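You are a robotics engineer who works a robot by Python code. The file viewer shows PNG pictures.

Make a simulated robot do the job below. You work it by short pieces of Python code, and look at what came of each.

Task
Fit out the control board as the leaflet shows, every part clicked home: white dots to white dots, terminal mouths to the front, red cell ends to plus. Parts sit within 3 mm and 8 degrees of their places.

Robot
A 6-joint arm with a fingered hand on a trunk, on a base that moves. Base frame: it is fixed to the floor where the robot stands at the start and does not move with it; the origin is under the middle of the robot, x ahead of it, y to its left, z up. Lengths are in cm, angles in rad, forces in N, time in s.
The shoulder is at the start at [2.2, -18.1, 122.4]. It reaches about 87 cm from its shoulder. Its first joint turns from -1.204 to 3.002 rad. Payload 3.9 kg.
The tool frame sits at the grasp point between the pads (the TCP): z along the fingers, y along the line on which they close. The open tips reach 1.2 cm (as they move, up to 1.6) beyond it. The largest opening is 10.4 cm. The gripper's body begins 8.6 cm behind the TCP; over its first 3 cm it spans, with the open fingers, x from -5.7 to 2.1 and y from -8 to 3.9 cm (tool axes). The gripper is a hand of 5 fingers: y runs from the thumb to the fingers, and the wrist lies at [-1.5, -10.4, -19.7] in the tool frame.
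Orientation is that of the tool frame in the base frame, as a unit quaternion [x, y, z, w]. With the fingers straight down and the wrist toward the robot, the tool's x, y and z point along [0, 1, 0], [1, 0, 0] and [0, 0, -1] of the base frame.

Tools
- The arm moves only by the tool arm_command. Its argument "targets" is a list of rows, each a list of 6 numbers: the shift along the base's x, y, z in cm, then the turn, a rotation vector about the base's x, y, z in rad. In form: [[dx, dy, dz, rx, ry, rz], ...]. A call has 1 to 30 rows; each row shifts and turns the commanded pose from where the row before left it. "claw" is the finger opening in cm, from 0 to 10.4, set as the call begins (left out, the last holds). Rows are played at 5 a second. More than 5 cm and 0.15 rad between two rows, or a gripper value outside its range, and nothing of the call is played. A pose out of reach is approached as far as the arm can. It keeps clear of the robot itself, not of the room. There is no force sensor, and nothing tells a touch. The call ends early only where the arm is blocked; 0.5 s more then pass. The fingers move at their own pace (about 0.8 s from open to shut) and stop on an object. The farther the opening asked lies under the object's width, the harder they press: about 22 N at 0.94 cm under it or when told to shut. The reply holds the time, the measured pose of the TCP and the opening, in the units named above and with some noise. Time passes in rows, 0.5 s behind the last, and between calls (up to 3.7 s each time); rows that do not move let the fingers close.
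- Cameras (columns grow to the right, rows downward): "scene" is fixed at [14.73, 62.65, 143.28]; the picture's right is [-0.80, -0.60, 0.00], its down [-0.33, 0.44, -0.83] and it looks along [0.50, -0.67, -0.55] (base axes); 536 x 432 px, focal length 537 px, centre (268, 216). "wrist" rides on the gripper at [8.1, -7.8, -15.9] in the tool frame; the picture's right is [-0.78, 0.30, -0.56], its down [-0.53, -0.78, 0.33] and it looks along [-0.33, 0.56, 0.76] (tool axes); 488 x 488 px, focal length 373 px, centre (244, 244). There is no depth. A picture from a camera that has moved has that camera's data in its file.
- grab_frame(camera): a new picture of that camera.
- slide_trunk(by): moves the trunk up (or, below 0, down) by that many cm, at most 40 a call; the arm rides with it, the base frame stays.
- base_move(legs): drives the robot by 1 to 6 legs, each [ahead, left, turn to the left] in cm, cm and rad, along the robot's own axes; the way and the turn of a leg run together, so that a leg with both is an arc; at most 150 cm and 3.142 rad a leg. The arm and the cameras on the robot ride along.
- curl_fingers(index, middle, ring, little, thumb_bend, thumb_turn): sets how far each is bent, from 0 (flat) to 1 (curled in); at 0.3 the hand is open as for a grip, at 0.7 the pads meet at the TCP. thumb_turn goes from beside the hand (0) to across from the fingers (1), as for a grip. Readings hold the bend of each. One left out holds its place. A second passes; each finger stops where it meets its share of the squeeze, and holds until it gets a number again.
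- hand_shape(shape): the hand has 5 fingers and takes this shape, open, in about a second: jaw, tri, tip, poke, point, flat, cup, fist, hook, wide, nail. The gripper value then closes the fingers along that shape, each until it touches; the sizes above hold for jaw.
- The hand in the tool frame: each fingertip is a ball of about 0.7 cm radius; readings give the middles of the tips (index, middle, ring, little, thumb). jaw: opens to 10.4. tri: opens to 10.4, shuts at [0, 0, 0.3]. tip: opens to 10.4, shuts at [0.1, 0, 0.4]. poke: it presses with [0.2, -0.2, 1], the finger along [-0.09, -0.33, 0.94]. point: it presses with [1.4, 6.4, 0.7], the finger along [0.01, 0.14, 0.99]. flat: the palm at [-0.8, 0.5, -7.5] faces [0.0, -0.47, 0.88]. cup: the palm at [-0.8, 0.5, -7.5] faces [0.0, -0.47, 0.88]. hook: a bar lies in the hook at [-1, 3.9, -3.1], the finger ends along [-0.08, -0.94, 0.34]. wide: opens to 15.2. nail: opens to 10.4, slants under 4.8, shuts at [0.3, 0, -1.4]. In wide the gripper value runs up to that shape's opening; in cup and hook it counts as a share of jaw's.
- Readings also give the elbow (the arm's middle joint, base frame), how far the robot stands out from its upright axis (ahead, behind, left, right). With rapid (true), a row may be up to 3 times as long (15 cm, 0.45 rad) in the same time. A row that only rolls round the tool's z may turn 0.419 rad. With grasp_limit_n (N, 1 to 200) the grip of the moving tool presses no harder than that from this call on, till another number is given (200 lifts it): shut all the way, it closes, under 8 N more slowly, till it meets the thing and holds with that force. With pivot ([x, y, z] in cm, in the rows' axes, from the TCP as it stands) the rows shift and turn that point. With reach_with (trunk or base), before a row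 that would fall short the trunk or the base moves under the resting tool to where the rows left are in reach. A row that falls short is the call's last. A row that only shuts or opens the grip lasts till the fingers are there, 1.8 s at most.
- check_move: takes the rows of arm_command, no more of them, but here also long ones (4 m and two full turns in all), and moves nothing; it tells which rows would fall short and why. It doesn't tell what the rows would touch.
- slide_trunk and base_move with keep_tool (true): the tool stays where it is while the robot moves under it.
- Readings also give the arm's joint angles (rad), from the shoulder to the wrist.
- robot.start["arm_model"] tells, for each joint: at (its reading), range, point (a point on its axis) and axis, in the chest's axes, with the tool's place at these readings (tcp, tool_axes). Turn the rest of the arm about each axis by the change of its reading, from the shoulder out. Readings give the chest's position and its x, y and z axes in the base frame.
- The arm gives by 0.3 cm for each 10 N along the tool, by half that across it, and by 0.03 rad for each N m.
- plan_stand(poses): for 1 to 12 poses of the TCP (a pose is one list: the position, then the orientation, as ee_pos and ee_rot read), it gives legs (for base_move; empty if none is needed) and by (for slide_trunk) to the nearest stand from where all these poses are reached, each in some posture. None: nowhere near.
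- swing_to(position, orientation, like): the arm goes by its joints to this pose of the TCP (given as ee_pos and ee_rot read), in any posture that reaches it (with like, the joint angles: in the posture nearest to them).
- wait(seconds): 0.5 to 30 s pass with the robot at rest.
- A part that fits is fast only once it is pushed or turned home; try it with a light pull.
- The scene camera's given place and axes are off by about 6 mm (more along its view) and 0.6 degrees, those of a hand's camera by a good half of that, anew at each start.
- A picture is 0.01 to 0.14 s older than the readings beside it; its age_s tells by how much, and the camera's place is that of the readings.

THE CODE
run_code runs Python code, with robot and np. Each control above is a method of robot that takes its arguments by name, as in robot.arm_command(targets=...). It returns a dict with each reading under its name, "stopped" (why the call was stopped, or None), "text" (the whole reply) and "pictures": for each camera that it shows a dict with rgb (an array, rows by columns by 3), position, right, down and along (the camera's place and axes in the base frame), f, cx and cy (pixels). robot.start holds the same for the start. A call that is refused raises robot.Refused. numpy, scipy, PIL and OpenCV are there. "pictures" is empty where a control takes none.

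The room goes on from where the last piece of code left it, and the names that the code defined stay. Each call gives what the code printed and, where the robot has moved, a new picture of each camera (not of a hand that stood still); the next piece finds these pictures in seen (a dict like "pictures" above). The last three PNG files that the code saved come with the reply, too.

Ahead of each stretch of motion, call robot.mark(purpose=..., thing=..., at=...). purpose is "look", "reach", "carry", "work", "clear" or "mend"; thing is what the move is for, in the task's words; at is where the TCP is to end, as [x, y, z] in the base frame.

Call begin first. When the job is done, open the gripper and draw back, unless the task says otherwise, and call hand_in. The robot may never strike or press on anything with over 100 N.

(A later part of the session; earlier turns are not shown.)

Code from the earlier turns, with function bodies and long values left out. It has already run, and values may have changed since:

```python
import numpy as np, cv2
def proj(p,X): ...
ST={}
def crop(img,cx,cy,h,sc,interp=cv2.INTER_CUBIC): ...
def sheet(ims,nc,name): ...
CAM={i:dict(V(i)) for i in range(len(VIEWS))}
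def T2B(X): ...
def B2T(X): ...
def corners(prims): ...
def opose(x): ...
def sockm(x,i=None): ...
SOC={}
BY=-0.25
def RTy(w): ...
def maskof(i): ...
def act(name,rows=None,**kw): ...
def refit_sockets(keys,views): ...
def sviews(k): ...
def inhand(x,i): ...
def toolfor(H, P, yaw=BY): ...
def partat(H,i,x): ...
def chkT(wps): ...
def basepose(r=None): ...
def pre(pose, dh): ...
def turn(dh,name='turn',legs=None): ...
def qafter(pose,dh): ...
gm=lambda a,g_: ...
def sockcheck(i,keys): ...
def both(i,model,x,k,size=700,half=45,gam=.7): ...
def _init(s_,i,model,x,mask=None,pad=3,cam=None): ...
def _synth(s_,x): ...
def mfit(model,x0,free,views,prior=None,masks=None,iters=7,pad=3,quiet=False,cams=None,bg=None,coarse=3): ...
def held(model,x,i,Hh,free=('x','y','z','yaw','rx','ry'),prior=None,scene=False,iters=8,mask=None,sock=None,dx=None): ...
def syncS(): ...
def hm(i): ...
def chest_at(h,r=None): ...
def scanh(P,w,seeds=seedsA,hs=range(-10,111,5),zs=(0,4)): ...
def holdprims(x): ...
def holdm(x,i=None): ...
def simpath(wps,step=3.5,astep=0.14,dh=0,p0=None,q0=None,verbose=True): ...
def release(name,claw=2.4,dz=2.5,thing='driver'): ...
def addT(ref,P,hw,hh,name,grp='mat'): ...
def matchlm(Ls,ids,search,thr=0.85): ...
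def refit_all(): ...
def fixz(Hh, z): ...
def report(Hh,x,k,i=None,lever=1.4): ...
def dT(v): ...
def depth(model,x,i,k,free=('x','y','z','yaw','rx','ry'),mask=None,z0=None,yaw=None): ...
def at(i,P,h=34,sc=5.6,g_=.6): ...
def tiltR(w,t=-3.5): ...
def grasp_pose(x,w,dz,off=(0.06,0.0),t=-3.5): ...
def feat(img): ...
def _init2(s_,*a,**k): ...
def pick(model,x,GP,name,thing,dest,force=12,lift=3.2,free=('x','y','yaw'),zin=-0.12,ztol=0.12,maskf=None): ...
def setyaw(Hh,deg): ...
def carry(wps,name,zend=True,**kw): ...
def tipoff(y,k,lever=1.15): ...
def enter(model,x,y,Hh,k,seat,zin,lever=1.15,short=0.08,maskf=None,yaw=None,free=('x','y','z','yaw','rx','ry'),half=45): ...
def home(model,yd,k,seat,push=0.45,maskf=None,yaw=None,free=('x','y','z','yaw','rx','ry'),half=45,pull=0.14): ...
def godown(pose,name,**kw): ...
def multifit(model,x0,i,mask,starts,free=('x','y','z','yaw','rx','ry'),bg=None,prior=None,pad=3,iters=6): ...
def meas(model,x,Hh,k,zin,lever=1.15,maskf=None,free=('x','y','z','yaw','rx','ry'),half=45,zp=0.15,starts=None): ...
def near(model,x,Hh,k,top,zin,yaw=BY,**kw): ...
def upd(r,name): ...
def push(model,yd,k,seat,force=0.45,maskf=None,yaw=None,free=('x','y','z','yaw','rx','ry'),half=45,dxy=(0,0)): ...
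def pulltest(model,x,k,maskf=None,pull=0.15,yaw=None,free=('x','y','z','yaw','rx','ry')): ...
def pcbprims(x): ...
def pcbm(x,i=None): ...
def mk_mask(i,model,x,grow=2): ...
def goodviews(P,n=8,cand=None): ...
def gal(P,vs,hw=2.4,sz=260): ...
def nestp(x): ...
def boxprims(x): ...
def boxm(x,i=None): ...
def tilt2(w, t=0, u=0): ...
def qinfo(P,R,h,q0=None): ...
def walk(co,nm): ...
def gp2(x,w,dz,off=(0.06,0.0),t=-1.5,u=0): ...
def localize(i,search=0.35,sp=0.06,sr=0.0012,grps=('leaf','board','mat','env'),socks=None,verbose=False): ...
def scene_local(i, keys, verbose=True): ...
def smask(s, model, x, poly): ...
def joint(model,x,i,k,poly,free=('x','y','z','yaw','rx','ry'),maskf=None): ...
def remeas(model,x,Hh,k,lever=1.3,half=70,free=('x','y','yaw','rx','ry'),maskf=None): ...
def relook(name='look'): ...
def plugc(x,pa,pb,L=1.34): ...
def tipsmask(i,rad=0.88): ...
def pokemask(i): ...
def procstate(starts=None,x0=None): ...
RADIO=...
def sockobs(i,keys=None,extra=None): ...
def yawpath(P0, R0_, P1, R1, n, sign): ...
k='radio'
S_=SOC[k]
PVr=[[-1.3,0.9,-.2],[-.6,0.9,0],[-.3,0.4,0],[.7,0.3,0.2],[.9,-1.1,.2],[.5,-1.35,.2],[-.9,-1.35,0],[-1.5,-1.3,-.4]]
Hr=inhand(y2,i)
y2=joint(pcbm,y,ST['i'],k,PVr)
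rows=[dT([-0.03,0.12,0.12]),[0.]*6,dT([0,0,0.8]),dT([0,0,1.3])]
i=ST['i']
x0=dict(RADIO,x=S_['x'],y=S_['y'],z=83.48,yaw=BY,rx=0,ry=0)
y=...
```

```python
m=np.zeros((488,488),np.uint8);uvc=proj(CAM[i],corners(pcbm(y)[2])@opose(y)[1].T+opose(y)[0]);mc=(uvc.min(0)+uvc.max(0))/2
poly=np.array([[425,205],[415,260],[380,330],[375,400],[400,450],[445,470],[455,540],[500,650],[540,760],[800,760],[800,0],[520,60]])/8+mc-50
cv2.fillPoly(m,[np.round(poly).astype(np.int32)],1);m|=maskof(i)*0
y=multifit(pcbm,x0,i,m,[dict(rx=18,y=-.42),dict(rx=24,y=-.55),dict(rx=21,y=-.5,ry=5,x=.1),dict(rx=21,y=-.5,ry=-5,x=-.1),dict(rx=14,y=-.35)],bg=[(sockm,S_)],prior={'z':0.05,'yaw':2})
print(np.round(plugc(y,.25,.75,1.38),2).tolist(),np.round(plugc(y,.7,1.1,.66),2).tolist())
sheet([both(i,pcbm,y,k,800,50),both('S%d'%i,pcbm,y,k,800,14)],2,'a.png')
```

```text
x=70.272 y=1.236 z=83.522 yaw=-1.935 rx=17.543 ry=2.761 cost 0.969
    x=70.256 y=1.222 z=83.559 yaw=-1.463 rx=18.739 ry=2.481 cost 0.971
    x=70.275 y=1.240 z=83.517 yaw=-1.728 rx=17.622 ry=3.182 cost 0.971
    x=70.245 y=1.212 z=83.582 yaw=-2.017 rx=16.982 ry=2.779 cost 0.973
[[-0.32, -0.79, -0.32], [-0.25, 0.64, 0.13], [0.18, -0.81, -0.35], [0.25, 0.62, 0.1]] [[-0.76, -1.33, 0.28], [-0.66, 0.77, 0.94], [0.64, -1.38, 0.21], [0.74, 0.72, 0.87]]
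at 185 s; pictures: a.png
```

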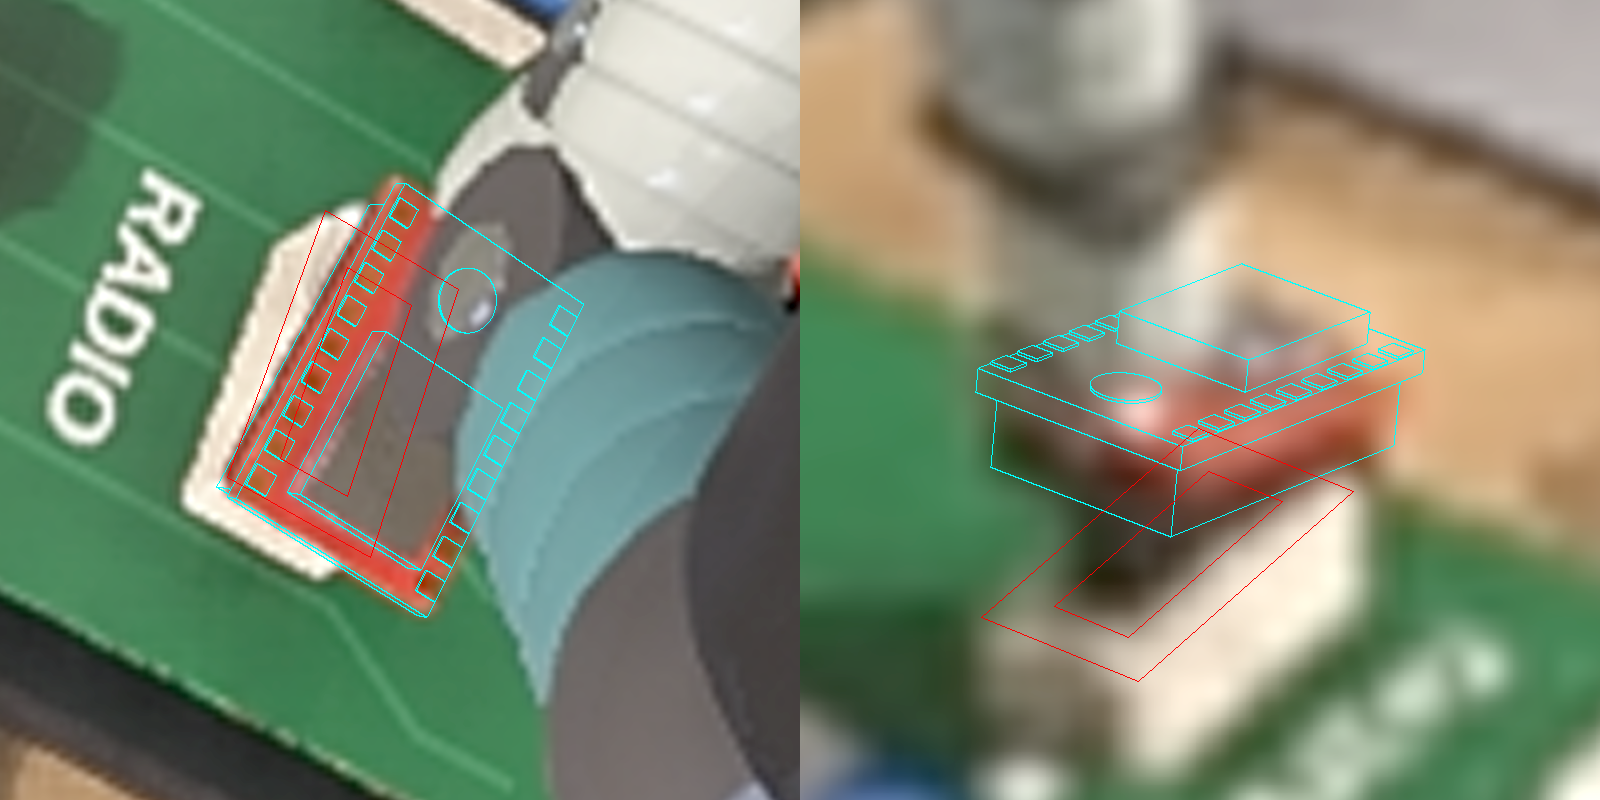

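```python
NAIL=np.array([0.22,0.4,1.2]);cpt=B2T(ST['p']+ST['R']@NAIL);print(cpt)
d=np.array([70.29,1.13,83.60])-cpt;print(d)
robot.mark(purpose='work',thing='radio',at=(ST['p']+T2B([d[0],d[1]+.8,d[2]-.45])).tolist())
r=act('right radio',[dT([d[0]*.6,d[1]*.6,0]),dT([d[0]*.4,d[1]*.4,d[2]*.4]),dT([0,0,d[2]*.6-.08]),dT([0,0.1,-0.1]),dT([0,0.27,0]),dT([0,0.27,0]),[0.]*6])
def pokestate(model,x,k,z,starts,half=50):
    i=ST['i'];S_=SOC[k];print('force %.0f'%((ST['p'][2]-ST['cp'][2]-ST['ez'])/0.03),'nail',B2T(ST['p']+ST['R']@(np.array(ST['r']['fingertips'][0])+[0,.1,.8])));scene_local(i,['disp','t1','f2','f1'],False)
    x0=dict(x,x=S_['x'],y=S_['y'],z=z,yaw=BY,rx=0,ry=0)
    y=multifit(model,x0,i,pokemask(i),starts,bg=[(sockm,S_)],prior={'z':0.03,'yaw':1})
    sheet([both(i,model,y,k,800,half),both('S%d'%i,model,y,k,800,half*.28)],2,'a.png');return y
y=pokestate(pcbm,RADIO,k,83.48,[{},dict(rx=8,y=-.19),dict(rx=16,y=-.38),dict(rx=-8,y=.19),dict(z=-.45)])
```

```text
[69.95   2.225 84.095]
[ 0.34  -1.095 -0.495]
  loc [0, 26, 1, 0] med 0.10 out 1 [-0.014 -0.063  0.04 ] [-1.1 -0.8  0.5]
right radio #98 t 187.3 T-tcp [70.524  1.18  84.83 ] err [-0.216 -0.147  0.494] rot [ 5.75 -2.41 90.26] w 0.0 idx [ 0.31 -0.07  0.37] th [ 0.6  -0.26 -4.09] stop None
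force 9 nail [70.17   1.314 83.68 ]
    x=70.228 y=1.727 z=83.470 yaw=0.017 rx=8.182 ry=-0.326 cost 0.786
    x=70.220 y=1.719 z=83.483 yaw=-0.002 rx=8.032 ry=-0.633 cost 0.792
    x=70.397 y=1.968 z=83.043 yaw=0.471 rx=9.629 ry=0.779 cost 0.847
    x=70.233 y=1.910 z=83.471 yaw=-2.990 rx=-6.008 ry=-2.955 cost 1.321
at 187 s; pictures: scene, wrist, a.png
```

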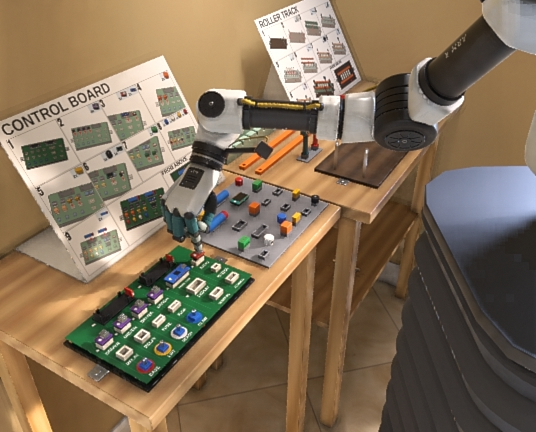

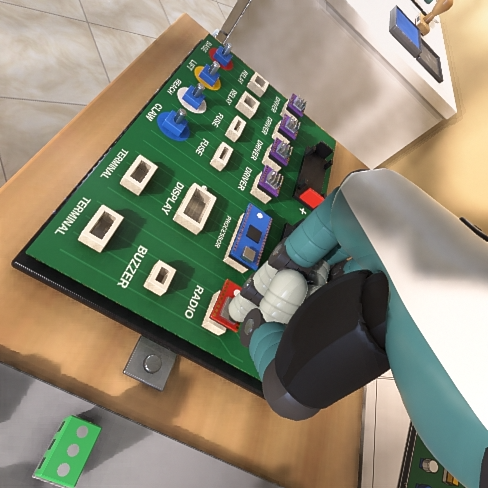

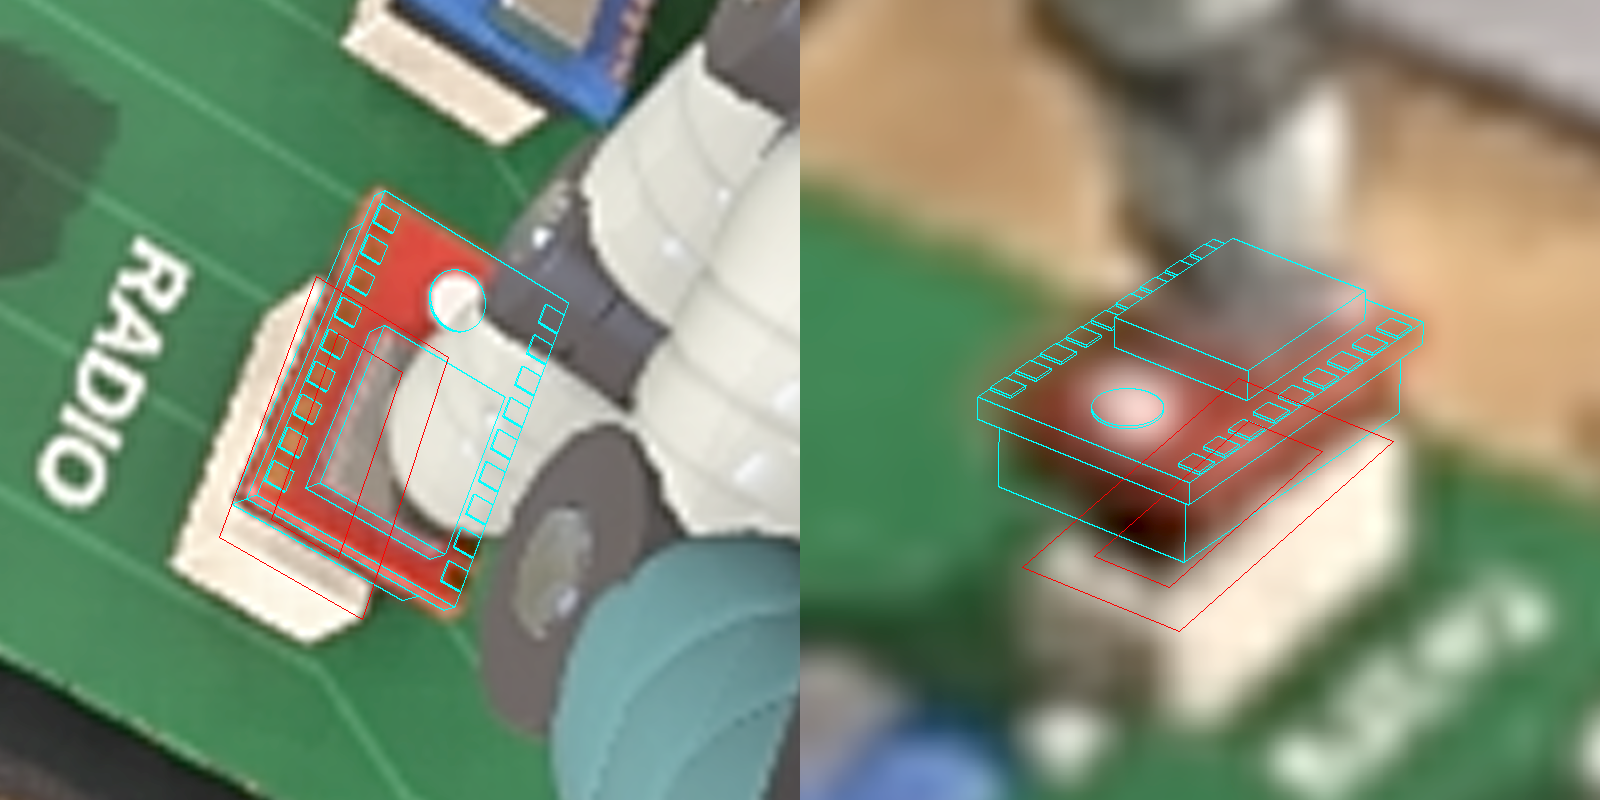

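```python
RP=dict(y,nest=1,na=.25,nb=.75,nz=.66,nh=.72);s='S%d'%i
PV4=[[-1.4,1.7,-1.],[1.2,1.7,-.6],[1.1,1.3,0],[1.1,.3,0],[.3,.3,.1],[-.45,.2,.2],[-.5,-1.0,.2],[-.4,-1.6,0],[-1.4,-1.6,-.5]]
ms={i:pokemask(i),s:smask(s,pcbm,RP,PV4)}
for st in({},dict(z=.1,x=-.05,y=-.05),dict(rx=-3)):
    y3=mfit(pcbm,{**RP,**{a:RP[a]+b for a,b in st.items()}},['x','y','z','yaw','rx','ry'],[i,s],masks=ms,bg=[(sockm,S_)],iters=7,coarse=1)
y2=joint(pcbm,y3,i,k,PV4,maskf=pokemask)
print(np.round(plugc(y2,.25,.75,1.38),2).tolist())
sheet([both(i,pcbm,y2,k,800,45),both(s,pcbm,y2,k,800,12),gm(crop(CAM[i]['rgb'],228,308,45,800/90),.8),at(s,[70.2,1.7,83],12,800/24,.7)],2,'a.png')
```

```text
x=70.321 y=1.455 z=83.497 yaw=-3.626 rx=13.018 ry=4.825 rms 10.1 [97, 'S97']
x=70.277 y=1.513 z=83.315 yaw=-9.545 rx=-0.635 ry=12.299 rms 11.4 [97, 'S97']
x=70.366 y=1.514 z=83.367 yaw=-8.217 rx=0.057 ry=5.420 rms 10.9 [97, 'S97']
  two rays [70.296  1.429 83.521] [array([-0.1, -0.1]), array([-0.3, -0. ])]
x=70.305 y=1.413 yaw=-8.290 rx=0.577 ry=5.251 rms 10.8 [97]
[[-0.43, -1.0, -0.16], [-0.22, 0.48, -0.14], [0.06, -1.07, -0.2], [0.28, 0.41, -0.19]]
at 187 s; pictures: a.png
```

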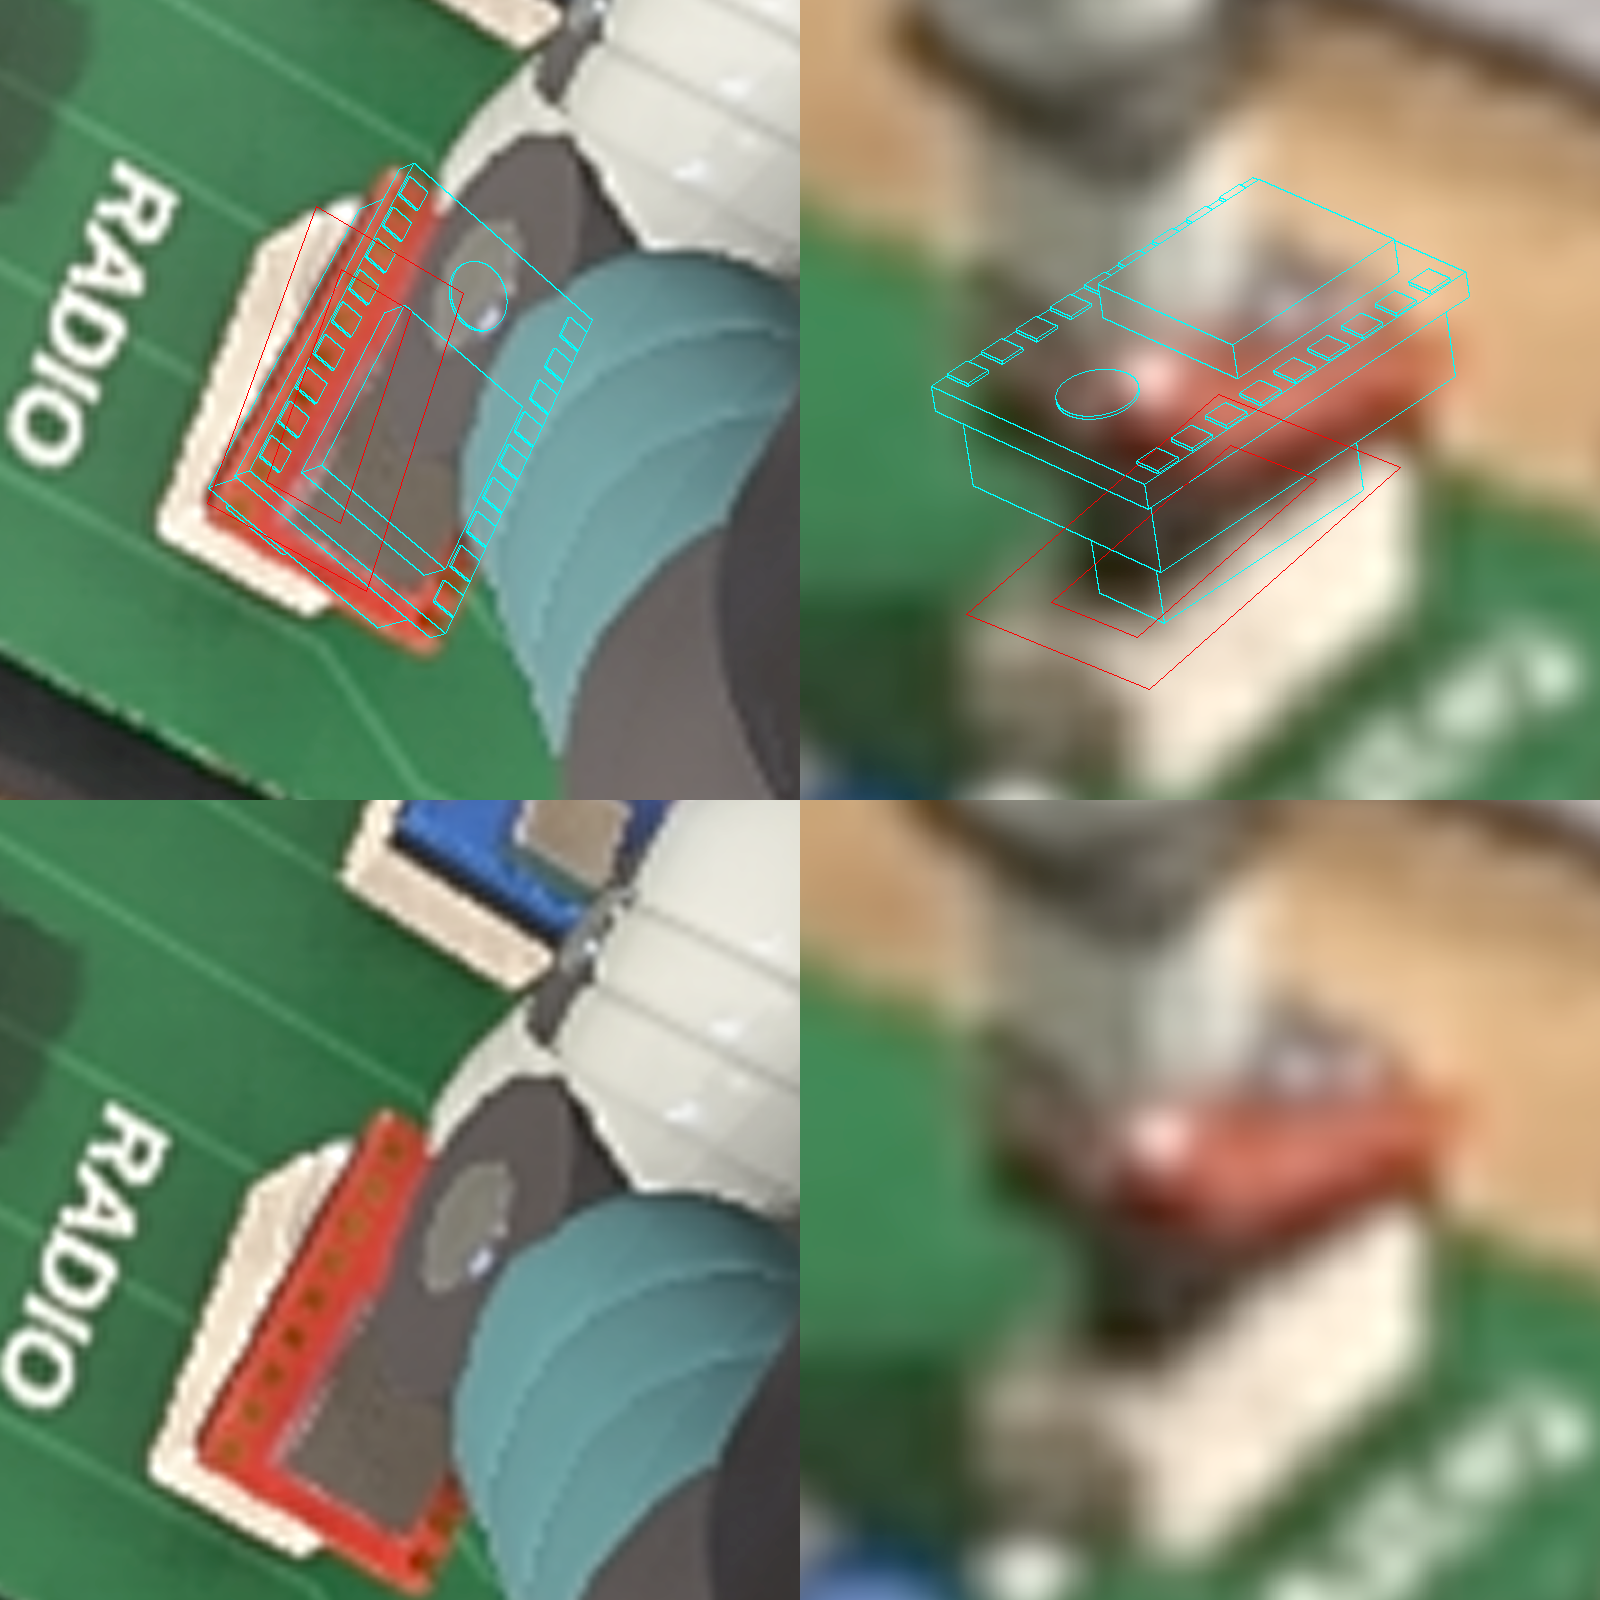

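```python
i=ST['i'];s='S%d'%i
ms={i:pokemask(i),s:smask(s,pcbm,RP,PV4)}
for st in({},dict(z=.1,x=-.05,y=-.05),dict(rx=-3)):
    y3=mfit(pcbm,{**RP,**{a:RP[a]+b for a,b in st.items()}},['x','y','z','yaw','rx','ry'],[i,s],masks=ms,bg=[(sockm,S_)],iters=7,coarse=1)
y2=joint(pcbm,y3,i,k,PV4,maskf=pokemask)
print(np.round(plugc(y2,.25,.75,1.38),2).tolist())
sheet([both(i,pcbm,y2,k,800,45),both(s,pcbm,y2,k,800,12),gm(crop(CAM[i]['rgb'],228,308,45,800/90),.8),at(s,[70.2,1.7,83],12,800/24,.7)],2,'a.png')
```

```text
x=70.209 y=1.701 z=83.518 yaw=0.020 rx=8.109 ry=-0.686 rms 9.7 [98, 'S98']
x=70.188 y=1.670 z=83.573 yaw=-0.049 rx=7.886 ry=-0.966 rms 9.8 [98, 'S98']
x=70.197 y=1.688 z=83.543 yaw=-0.018 rx=7.993 ry=-1.047 rms 9.8 [98, 'S98']
  two rays [70.197  1.688 83.543] [array([ 0., -0.]), array([0., 0.])]
x=70.197 y=1.688 yaw=-0.018 rx=7.993 ry=-1.047 rms 10.0 [98]
[[-0.29, -0.6, -0.25], [-0.29, 0.88, -0.04], [0.21, -0.6, -0.24], [0.21, 0.88, -0.03]]
at 187 s; pictures: a.png
```

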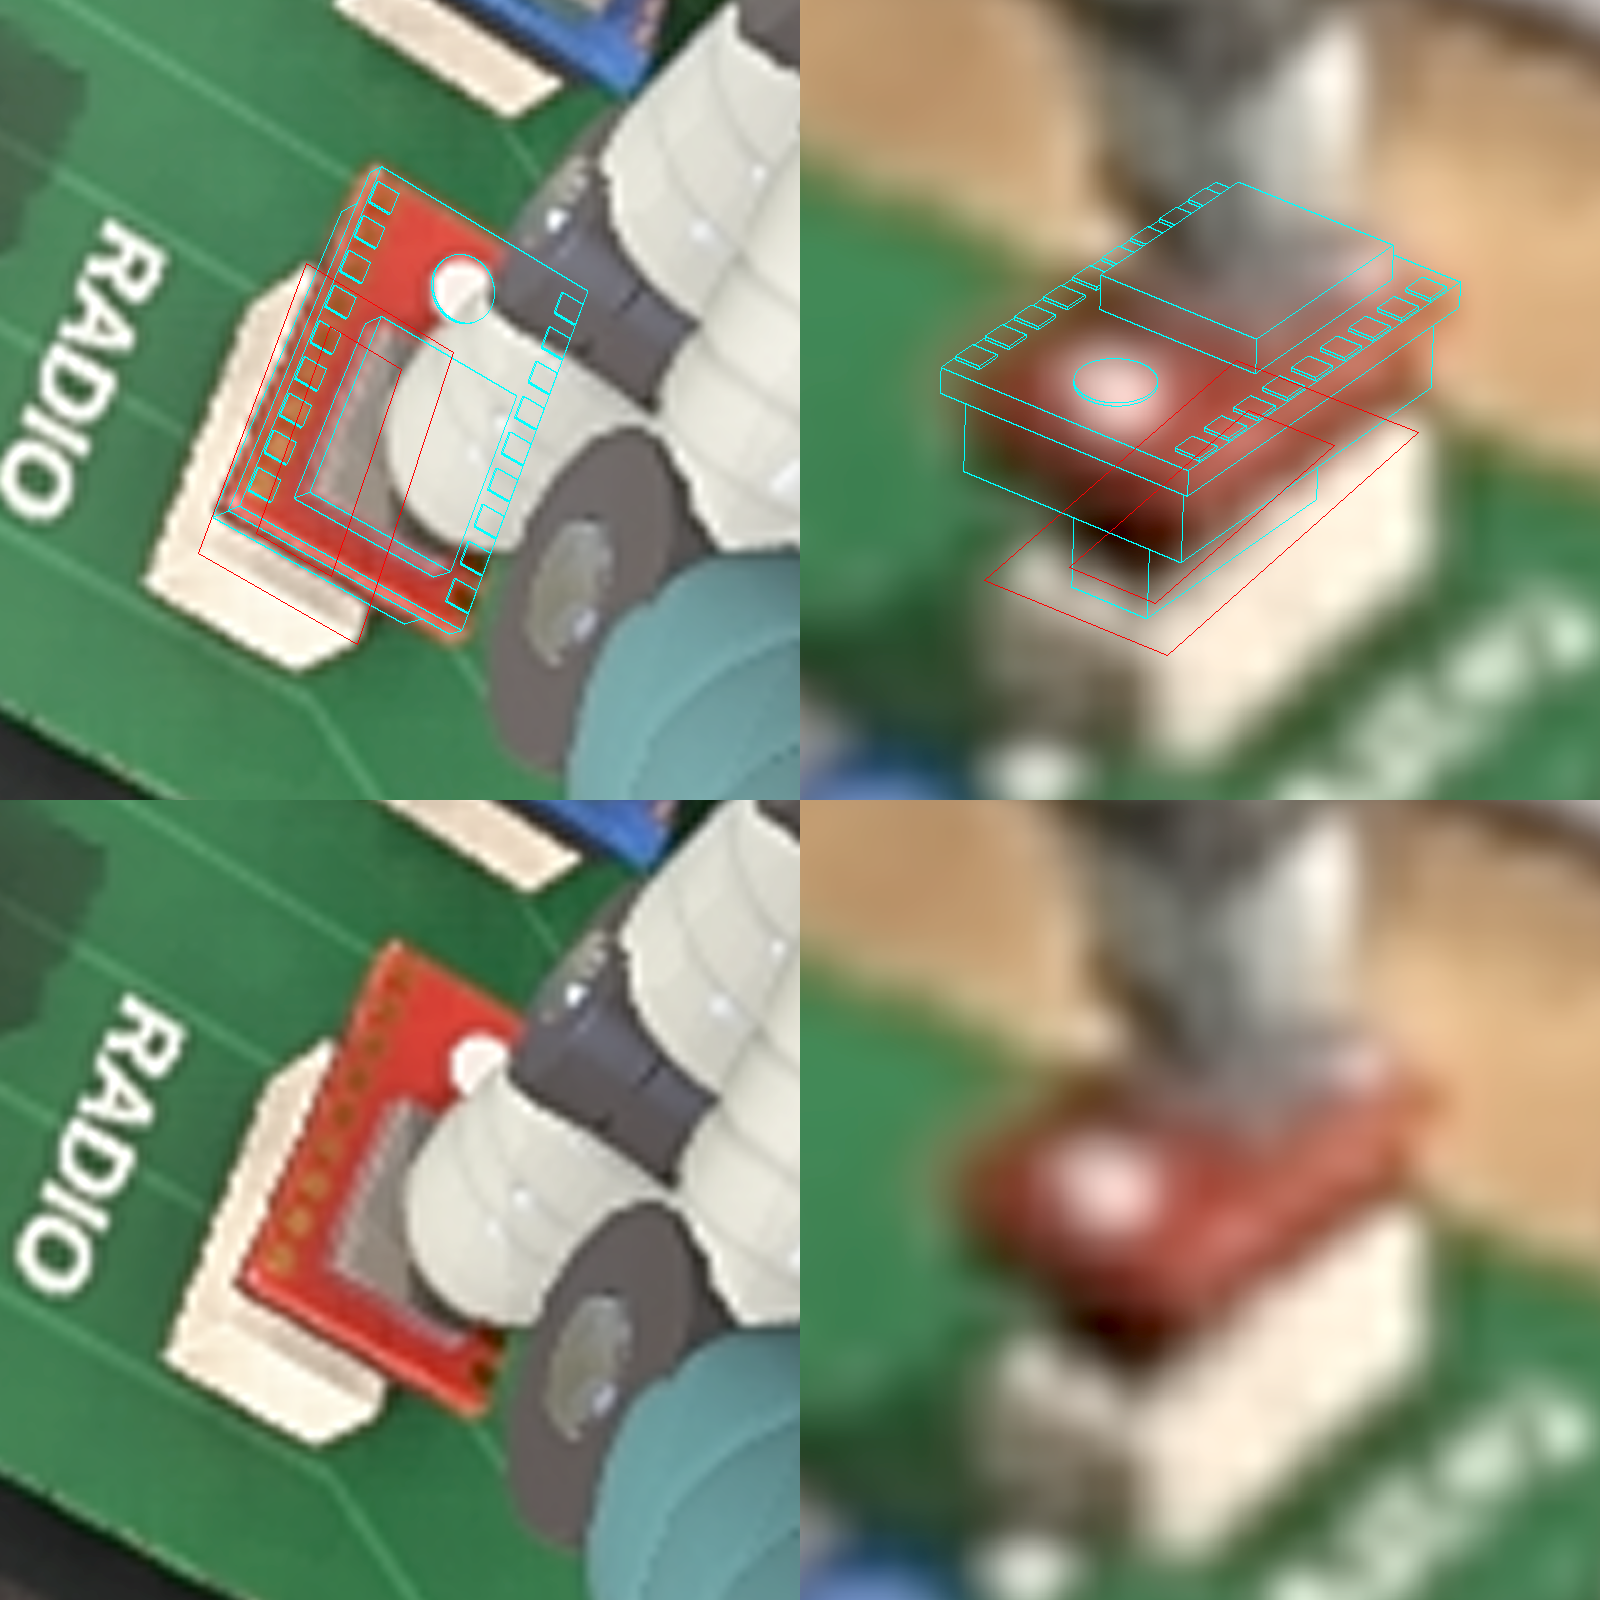

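```python
r=act('press radio',[dT([0.03,0.06,-0.3]),dT([0.03,0.06,-0.3]),dT([0,0.04,-0.3]),[0.]*6])
y=pokestate(pcbm,RADIO,k,83.48,[{},dict(rx=8,y=-.05),dict(rx=16,y=-.3),dict(z=-.45),dict(z=-.45,x=.03,y=.03)])
```

```text
loc [0, 26, 1, 0] med 0.10 out 1 [-0.019 -0.069  0.002] [-0.8 -0.6 -0.8]
press radio #99 t 188.6 T-tcp [70.655  1.297 84.519] err [-0.145 -0.191  1.083] rot [ 5.71 -2.58 90.33] w 0.0 idx [ 0.34 -0.36  0.14] th [ 0.6  -0.26 -4.09] stop None
force 28 nail [70.284  1.121 83.571]
    x=70.196 y=1.346 z=83.483 yaw=-0.001 rx=17.503 ry=0.227 cost 0.836
    x=70.374 y=1.601 z=83.043 yaw=1.051 rx=20.446 ry=1.821 cost 0.860
    x=70.383 y=1.608 z=83.028 yaw=0.816 rx=19.903 ry=1.778 cost 0.873
    x=70.182 y=1.458 z=83.532 yaw=-4.148 rx=-0.773 ry=3.553 cost 1.569
at 189 s; pictures: scene, wrist, a.png
```

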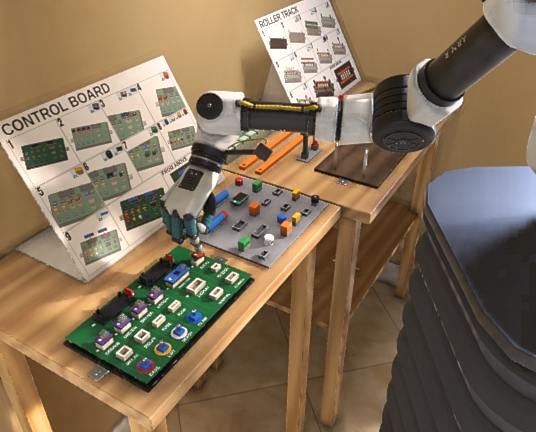

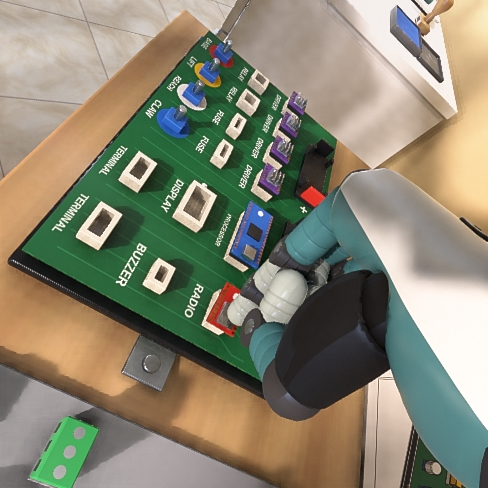

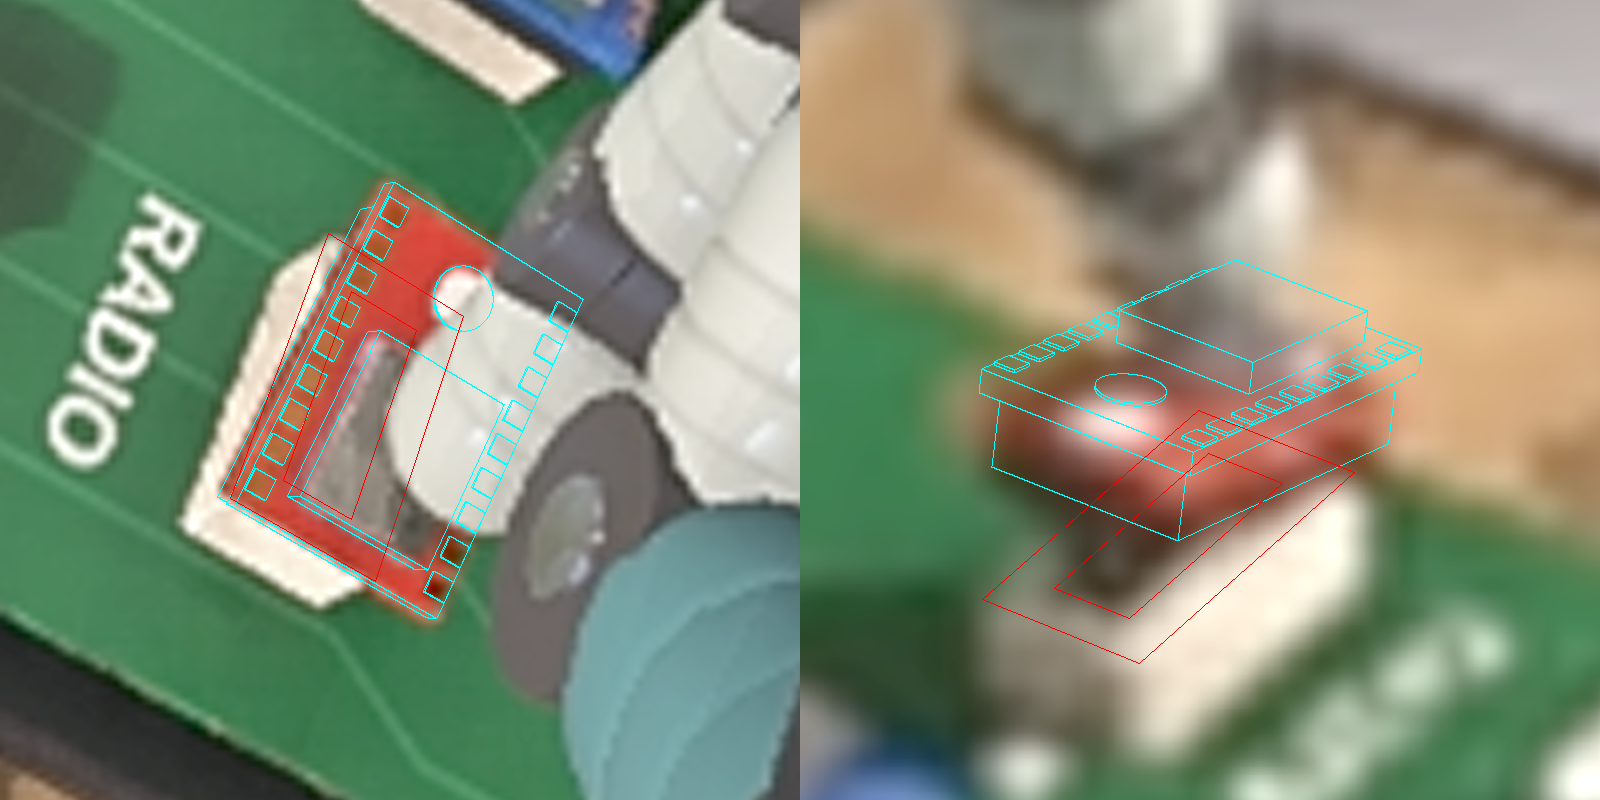

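```python
i=ST['i'];s='S%d'%i;RP=dict(y,nest=1,na=.22,nb=.7,nz=.66,nh=.72,x=y['x']+.08,y=y['y']+.11,z=y['z']-.2)
ms={i:pokemask(i),s:smask(s,pcbm,RP,PV4)}
y2=joint(pcbm,RP,i,k,PV4,maskf=pokemask)
y3=mfit(pcbm,y2,['x','y','z','yaw','rx','ry'],[i,s],masks=ms,bg=[(sockm,S_)],iters=7,coarse=1)
print(np.round(plugc(y3,.25,.75,1.38),2).tolist(),np.round(plugc(y3,.7,1.1,.66),2).tolist())
sheet([both(i,pcbm,y3,k,800,45),both(s,pcbm,y3,k,800,12)],2,'a.png')
```

```text
two rays [70.271  1.45  83.293] [array([0., 0.]), array([0.1, 0. ])]
x=70.271 y=1.449 yaw=0.132 rx=18.633 ry=1.026 rms 9.9 [99]
x=70.272 y=1.457 z=83.287 yaw=0.495 rx=19.013 ry=1.093 rms 10.0 [99, 'S99']
[[-0.27, -0.55, -0.57], [-0.27, 0.87, -0.09], [0.23, -0.54, -0.58], [0.23, 0.88, -0.1]] [[-0.7, -1.11, 0.0], [-0.7, 0.97, 0.72], [0.7, -1.1, -0.03], [0.7, 0.98, 0.69]]
at 189 s; pictures: a.png
```

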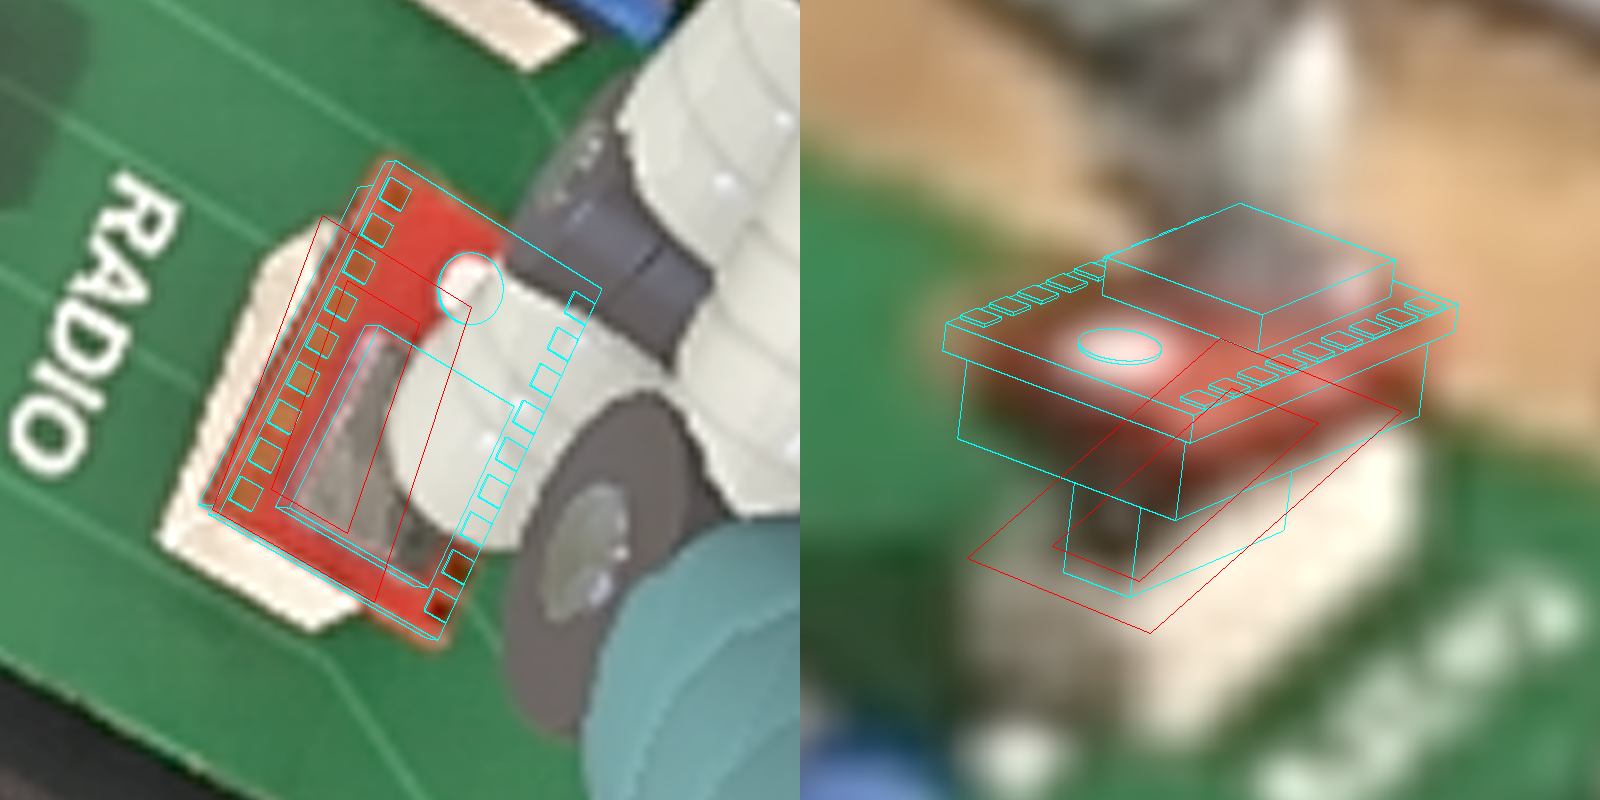

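```python
robot.mark(purpose='mend',thing='radio',at=(ST['p']+T2B([0,0.3,0.8])).tolist())
r=act('relift radio',[dT([0,0,0.7]),dT([-0.05,0.1,0.7]),dT([0,0.2,0.2]),[0.]*6])
i=ST['i'];s='S%d'%i;print('nail',B2T(ST['p']+ST['R']@(np.array(ST['r']['fingertips'][0])+[0,.1,.8])));scene_local(i,['disp','t1','f2','f1'],False)
x0=dict(RP,x=S_['x'],y=S_['y'],z=83.45,yaw=BY,rx=0,ry=0)
y=multifit(pcbm,x0,i,pokemask(i),[dict(rx=18,y=-.42),dict(rx=19,y=-.3,z=-.17),dict(rx=10,y=-.1),dict(rx=24,y=-.55)],bg=[(sockm,S_)],prior={'z':0.03,'yaw':1})
y2=joint(pcbm,y,i,k,PV4,maskf=pokemask)
print(np.round(plugc(y2,.25,.75,1.38),2).tolist(),np.round(plugc(y2,.7,1.1,.66),2).tolist())
sheet([both(i,pcbm,y2,k,800,45),both(s,pcbm,y2,k,800,12)],2,'a.png')
```

```text
loc [0, 26, 0, 0] med 0.09 out 0 [-0.069 -0.186  0.023] [-0.4 -0.8 -0.9]
relift radio #100 t 189.7 T-tcp [70.561  1.72  85.164] err [-0.189 -0.068  0.128] rot [ 5.81 -2.32 90.25] w 0.0 idx [0.28 0.35 0.47] th [ 0.6  -0.26 -4.09] stop None
nail [70.23   2.28  83.952]
    x=70.224 y=1.373 z=83.453 yaw=0.935 rx=19.388 ry=2.138 cost 0.729
    x=70.218 y=1.359 z=83.464 yaw=0.086 rx=17.804 ry=1.582 cost 0.733
    x=70.275 y=1.449 z=83.309 yaw=0.466 rx=18.688 ry=1.384 cost 0.738
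    x=70.209 y=1.347 z=83.471 yaw=-0.064 rx=16.019 ry=2.317 cost 0.753
  two rays [70.297  1.466 83.284] [array([0.1, 0. ]), array([0.2, 0. ])]
x=70.282 y=1.468 yaw=1.013 rx=19.997 ry=1.749 rms 8.9 [100]
[[-0.27, -0.51, -0.58], [-0.28, 0.9, -0.06], [0.23, -0.5, -0.59], [0.22, 0.91, -0.08]] [[-0.69, -1.09, -0.01], [-0.71, 0.97, 0.74], [0.71, -1.07, -0.05], [0.69, 1.0, 0.7]]
at 190 s; pictures: scene, wrist, a.png
```

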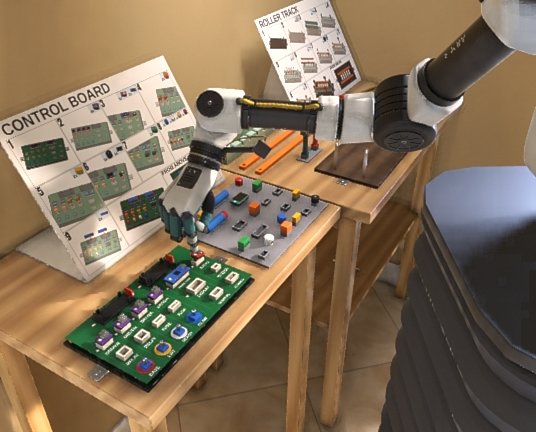

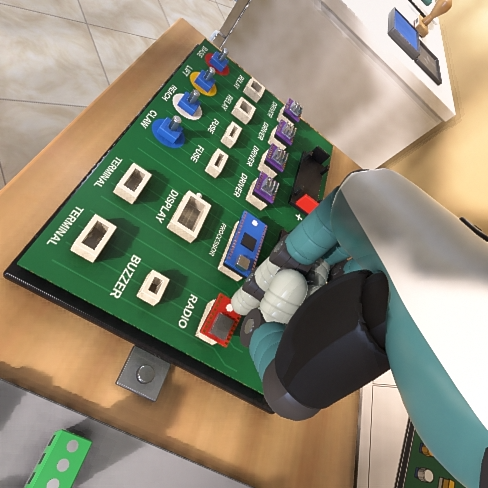

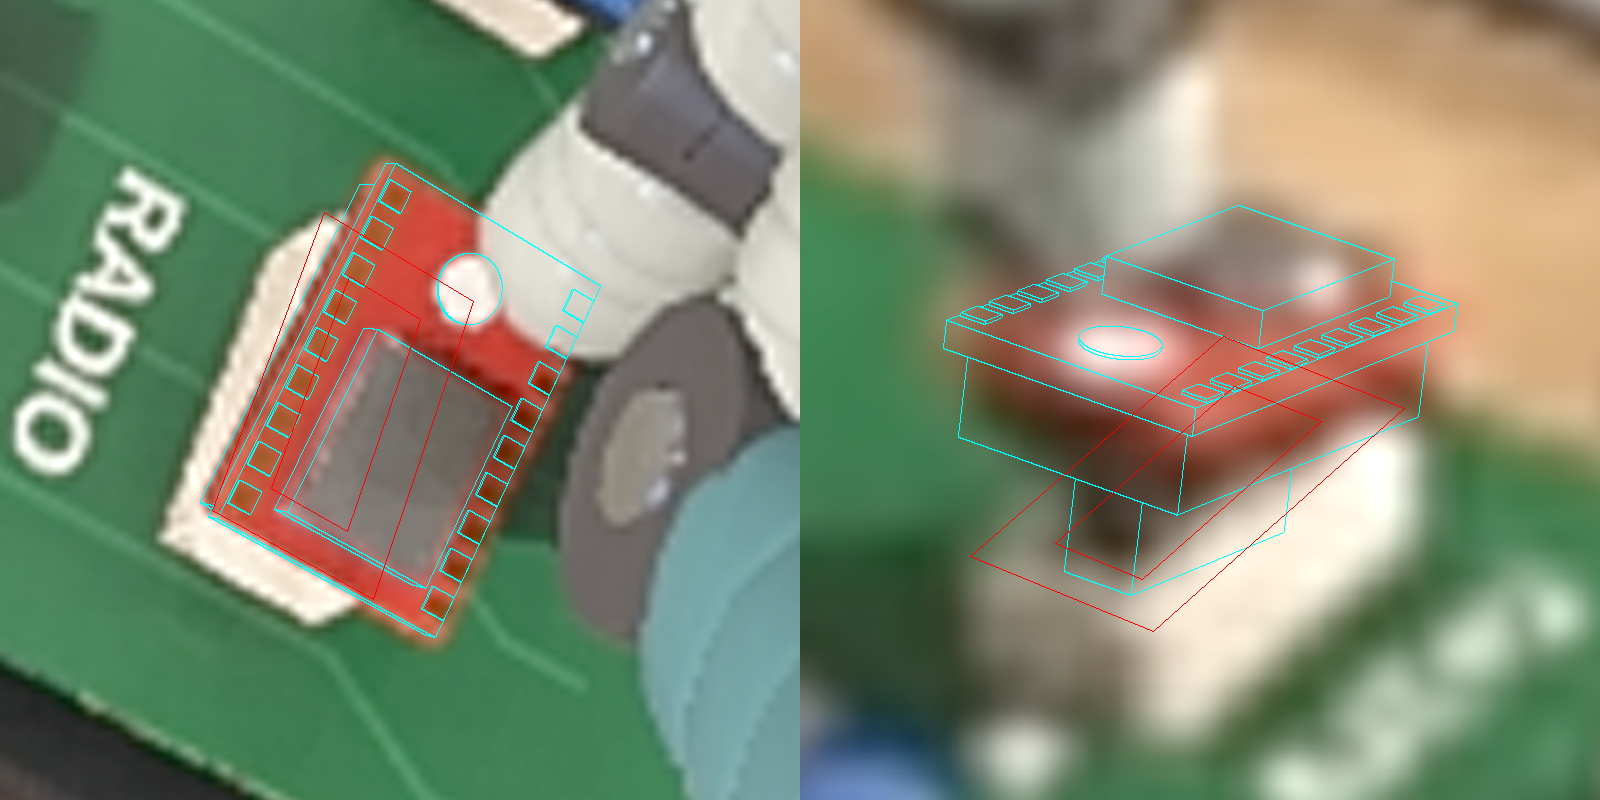

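```python
ST['ez']=0.23
r=act('level radio',[dT([0.06,-0.42,-0.1]),dT([0,0,-0.35]),dT([0,0.15,-0.3]),dT([0,0.15,-0.3]),[0.]*6])
y=pokestate(pcbm,RP,k,83.28,[{},dict(rx=8,y=-.12),dict(rx=18,y=-.28),dict(z=-.26),dict(z=-.1,rx=8,y=-.1)])
```

```text
loc [0, 26, 0, 0] med 0.09 out 0 [ 0.028 -0.088  0.013] [-0.3 -1.1 -0.4]
level radio #101 t 190.8 T-tcp [70.642  1.581 84.528] err [-0.168 -0.087  0.542] rot [ 5.8  -2.46 90.23] w 0.0 idx [ 0.33 -0.15  0.23] th [ 0.6  -0.26 -4.09] stop None
force 10 nail [70.274  1.623 83.511]
    x=70.285 y=1.458 z=83.307 yaw=0.315 rx=19.125 ry=1.207 cost 0.725
    x=70.284 y=1.459 z=83.310 yaw=0.654 rx=19.666 ry=1.445 cost 0.726
    x=70.335 y=1.534 z=83.183 yaw=0.934 rx=20.463 ry=1.496 cost 0.733
    x=70.395 y=1.619 z=83.036 yaw=1.161 rx=21.358 ry=1.418 cost 0.758
at 191 s; pictures: scene, wrist, a.png
```

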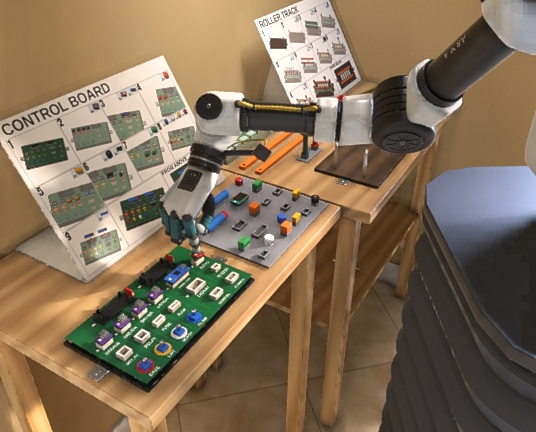

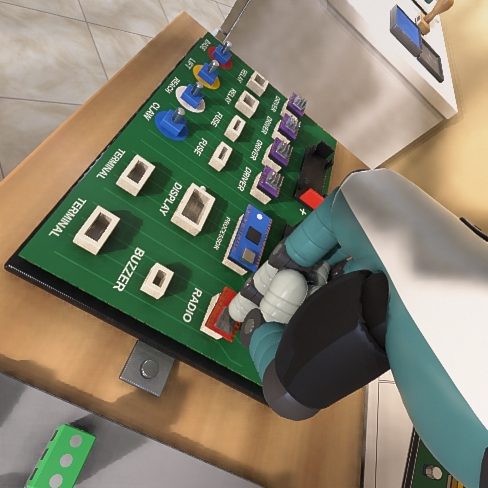

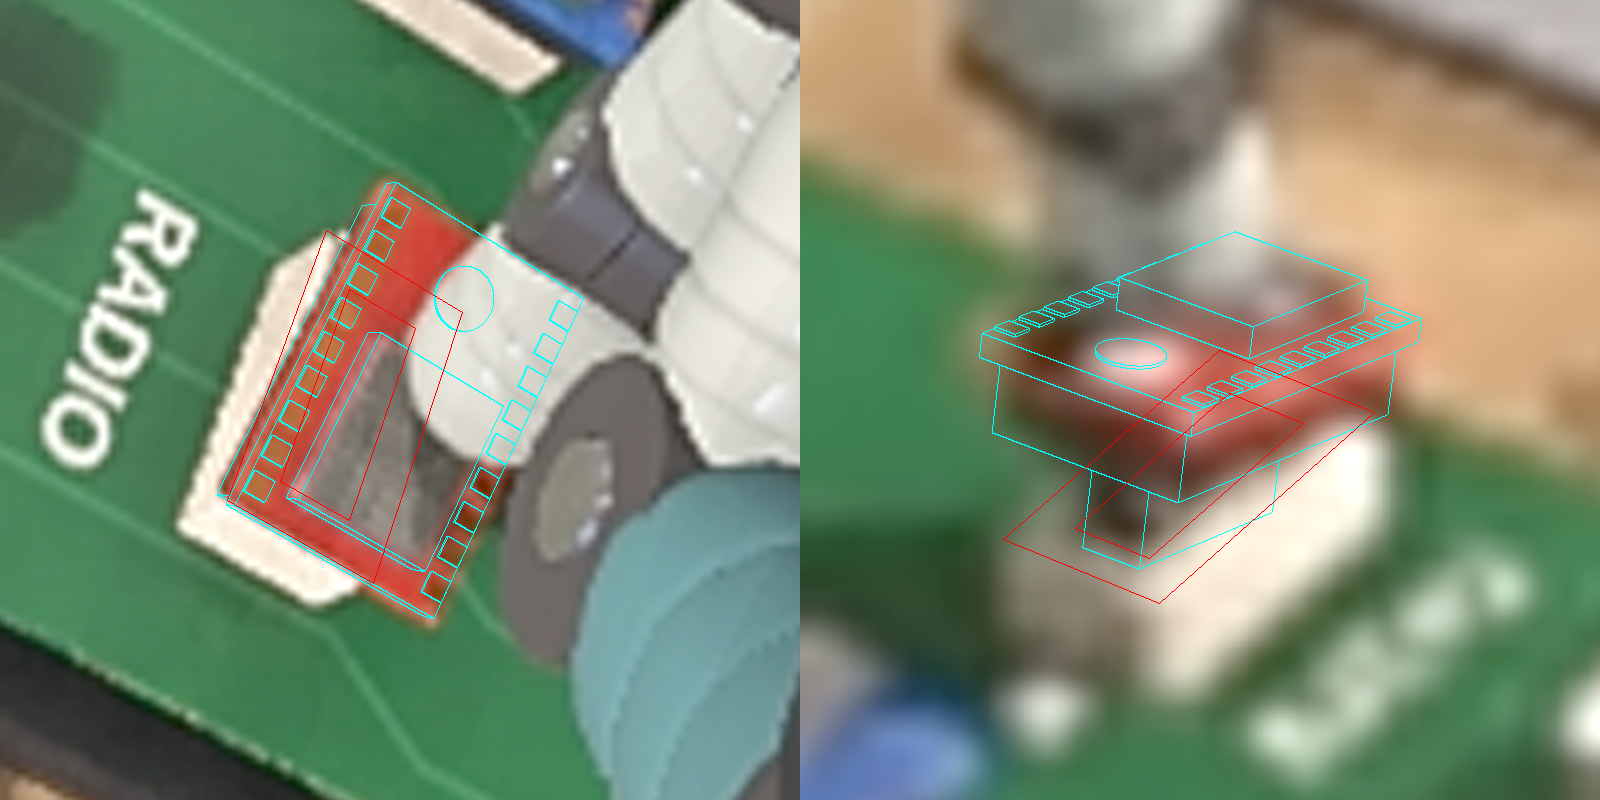

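```python
r=act('press radio',[dT([0,0.14,-0.3]),dT([0,0.14,-0.3]),dT([0,0.1,-0.2]),[0.]*6])
y=pokestate(pcbm,RP,k,83.28,[{},dict(rx=8,y=-.12),dict(rx=18,y=-.28),dict(z=-.26),dict(z=-.1,rx=8,y=-.1)])
```

```text
loc [0, 26, 0, 0] med 0.10 out 0 [ 0.047 -0.1   -0.025] [-0.9 -1.1 -1.3]
press radio #102 t 192.1 T-tcp [70.744  2.032 84.41 ] err [-0.066 -0.016  1.223] rot [ 5.8  -2.7  90.34] w 0.0 idx [ 0.22 -0.47  0.13] th [ 0.6  -0.26 -4.09] stop None
force 33 nail [70.494  1.749 83.457]
    x=70.310 y=1.464 z=83.288 yaw=0.384 rx=17.586 ry=2.651 cost 0.746
    x=70.354 y=1.527 z=83.182 yaw=0.877 rx=19.096 ry=2.867 cost 0.747
    x=70.295 y=1.432 z=83.329 yaw=-0.384 rx=16.130 ry=2.687 cost 0.750
    x=70.325 y=1.475 z=83.259 yaw=-0.140 rx=15.666 ry=3.310 cost 0.751
at 192 s; pictures: scene, wrist, a.png
```

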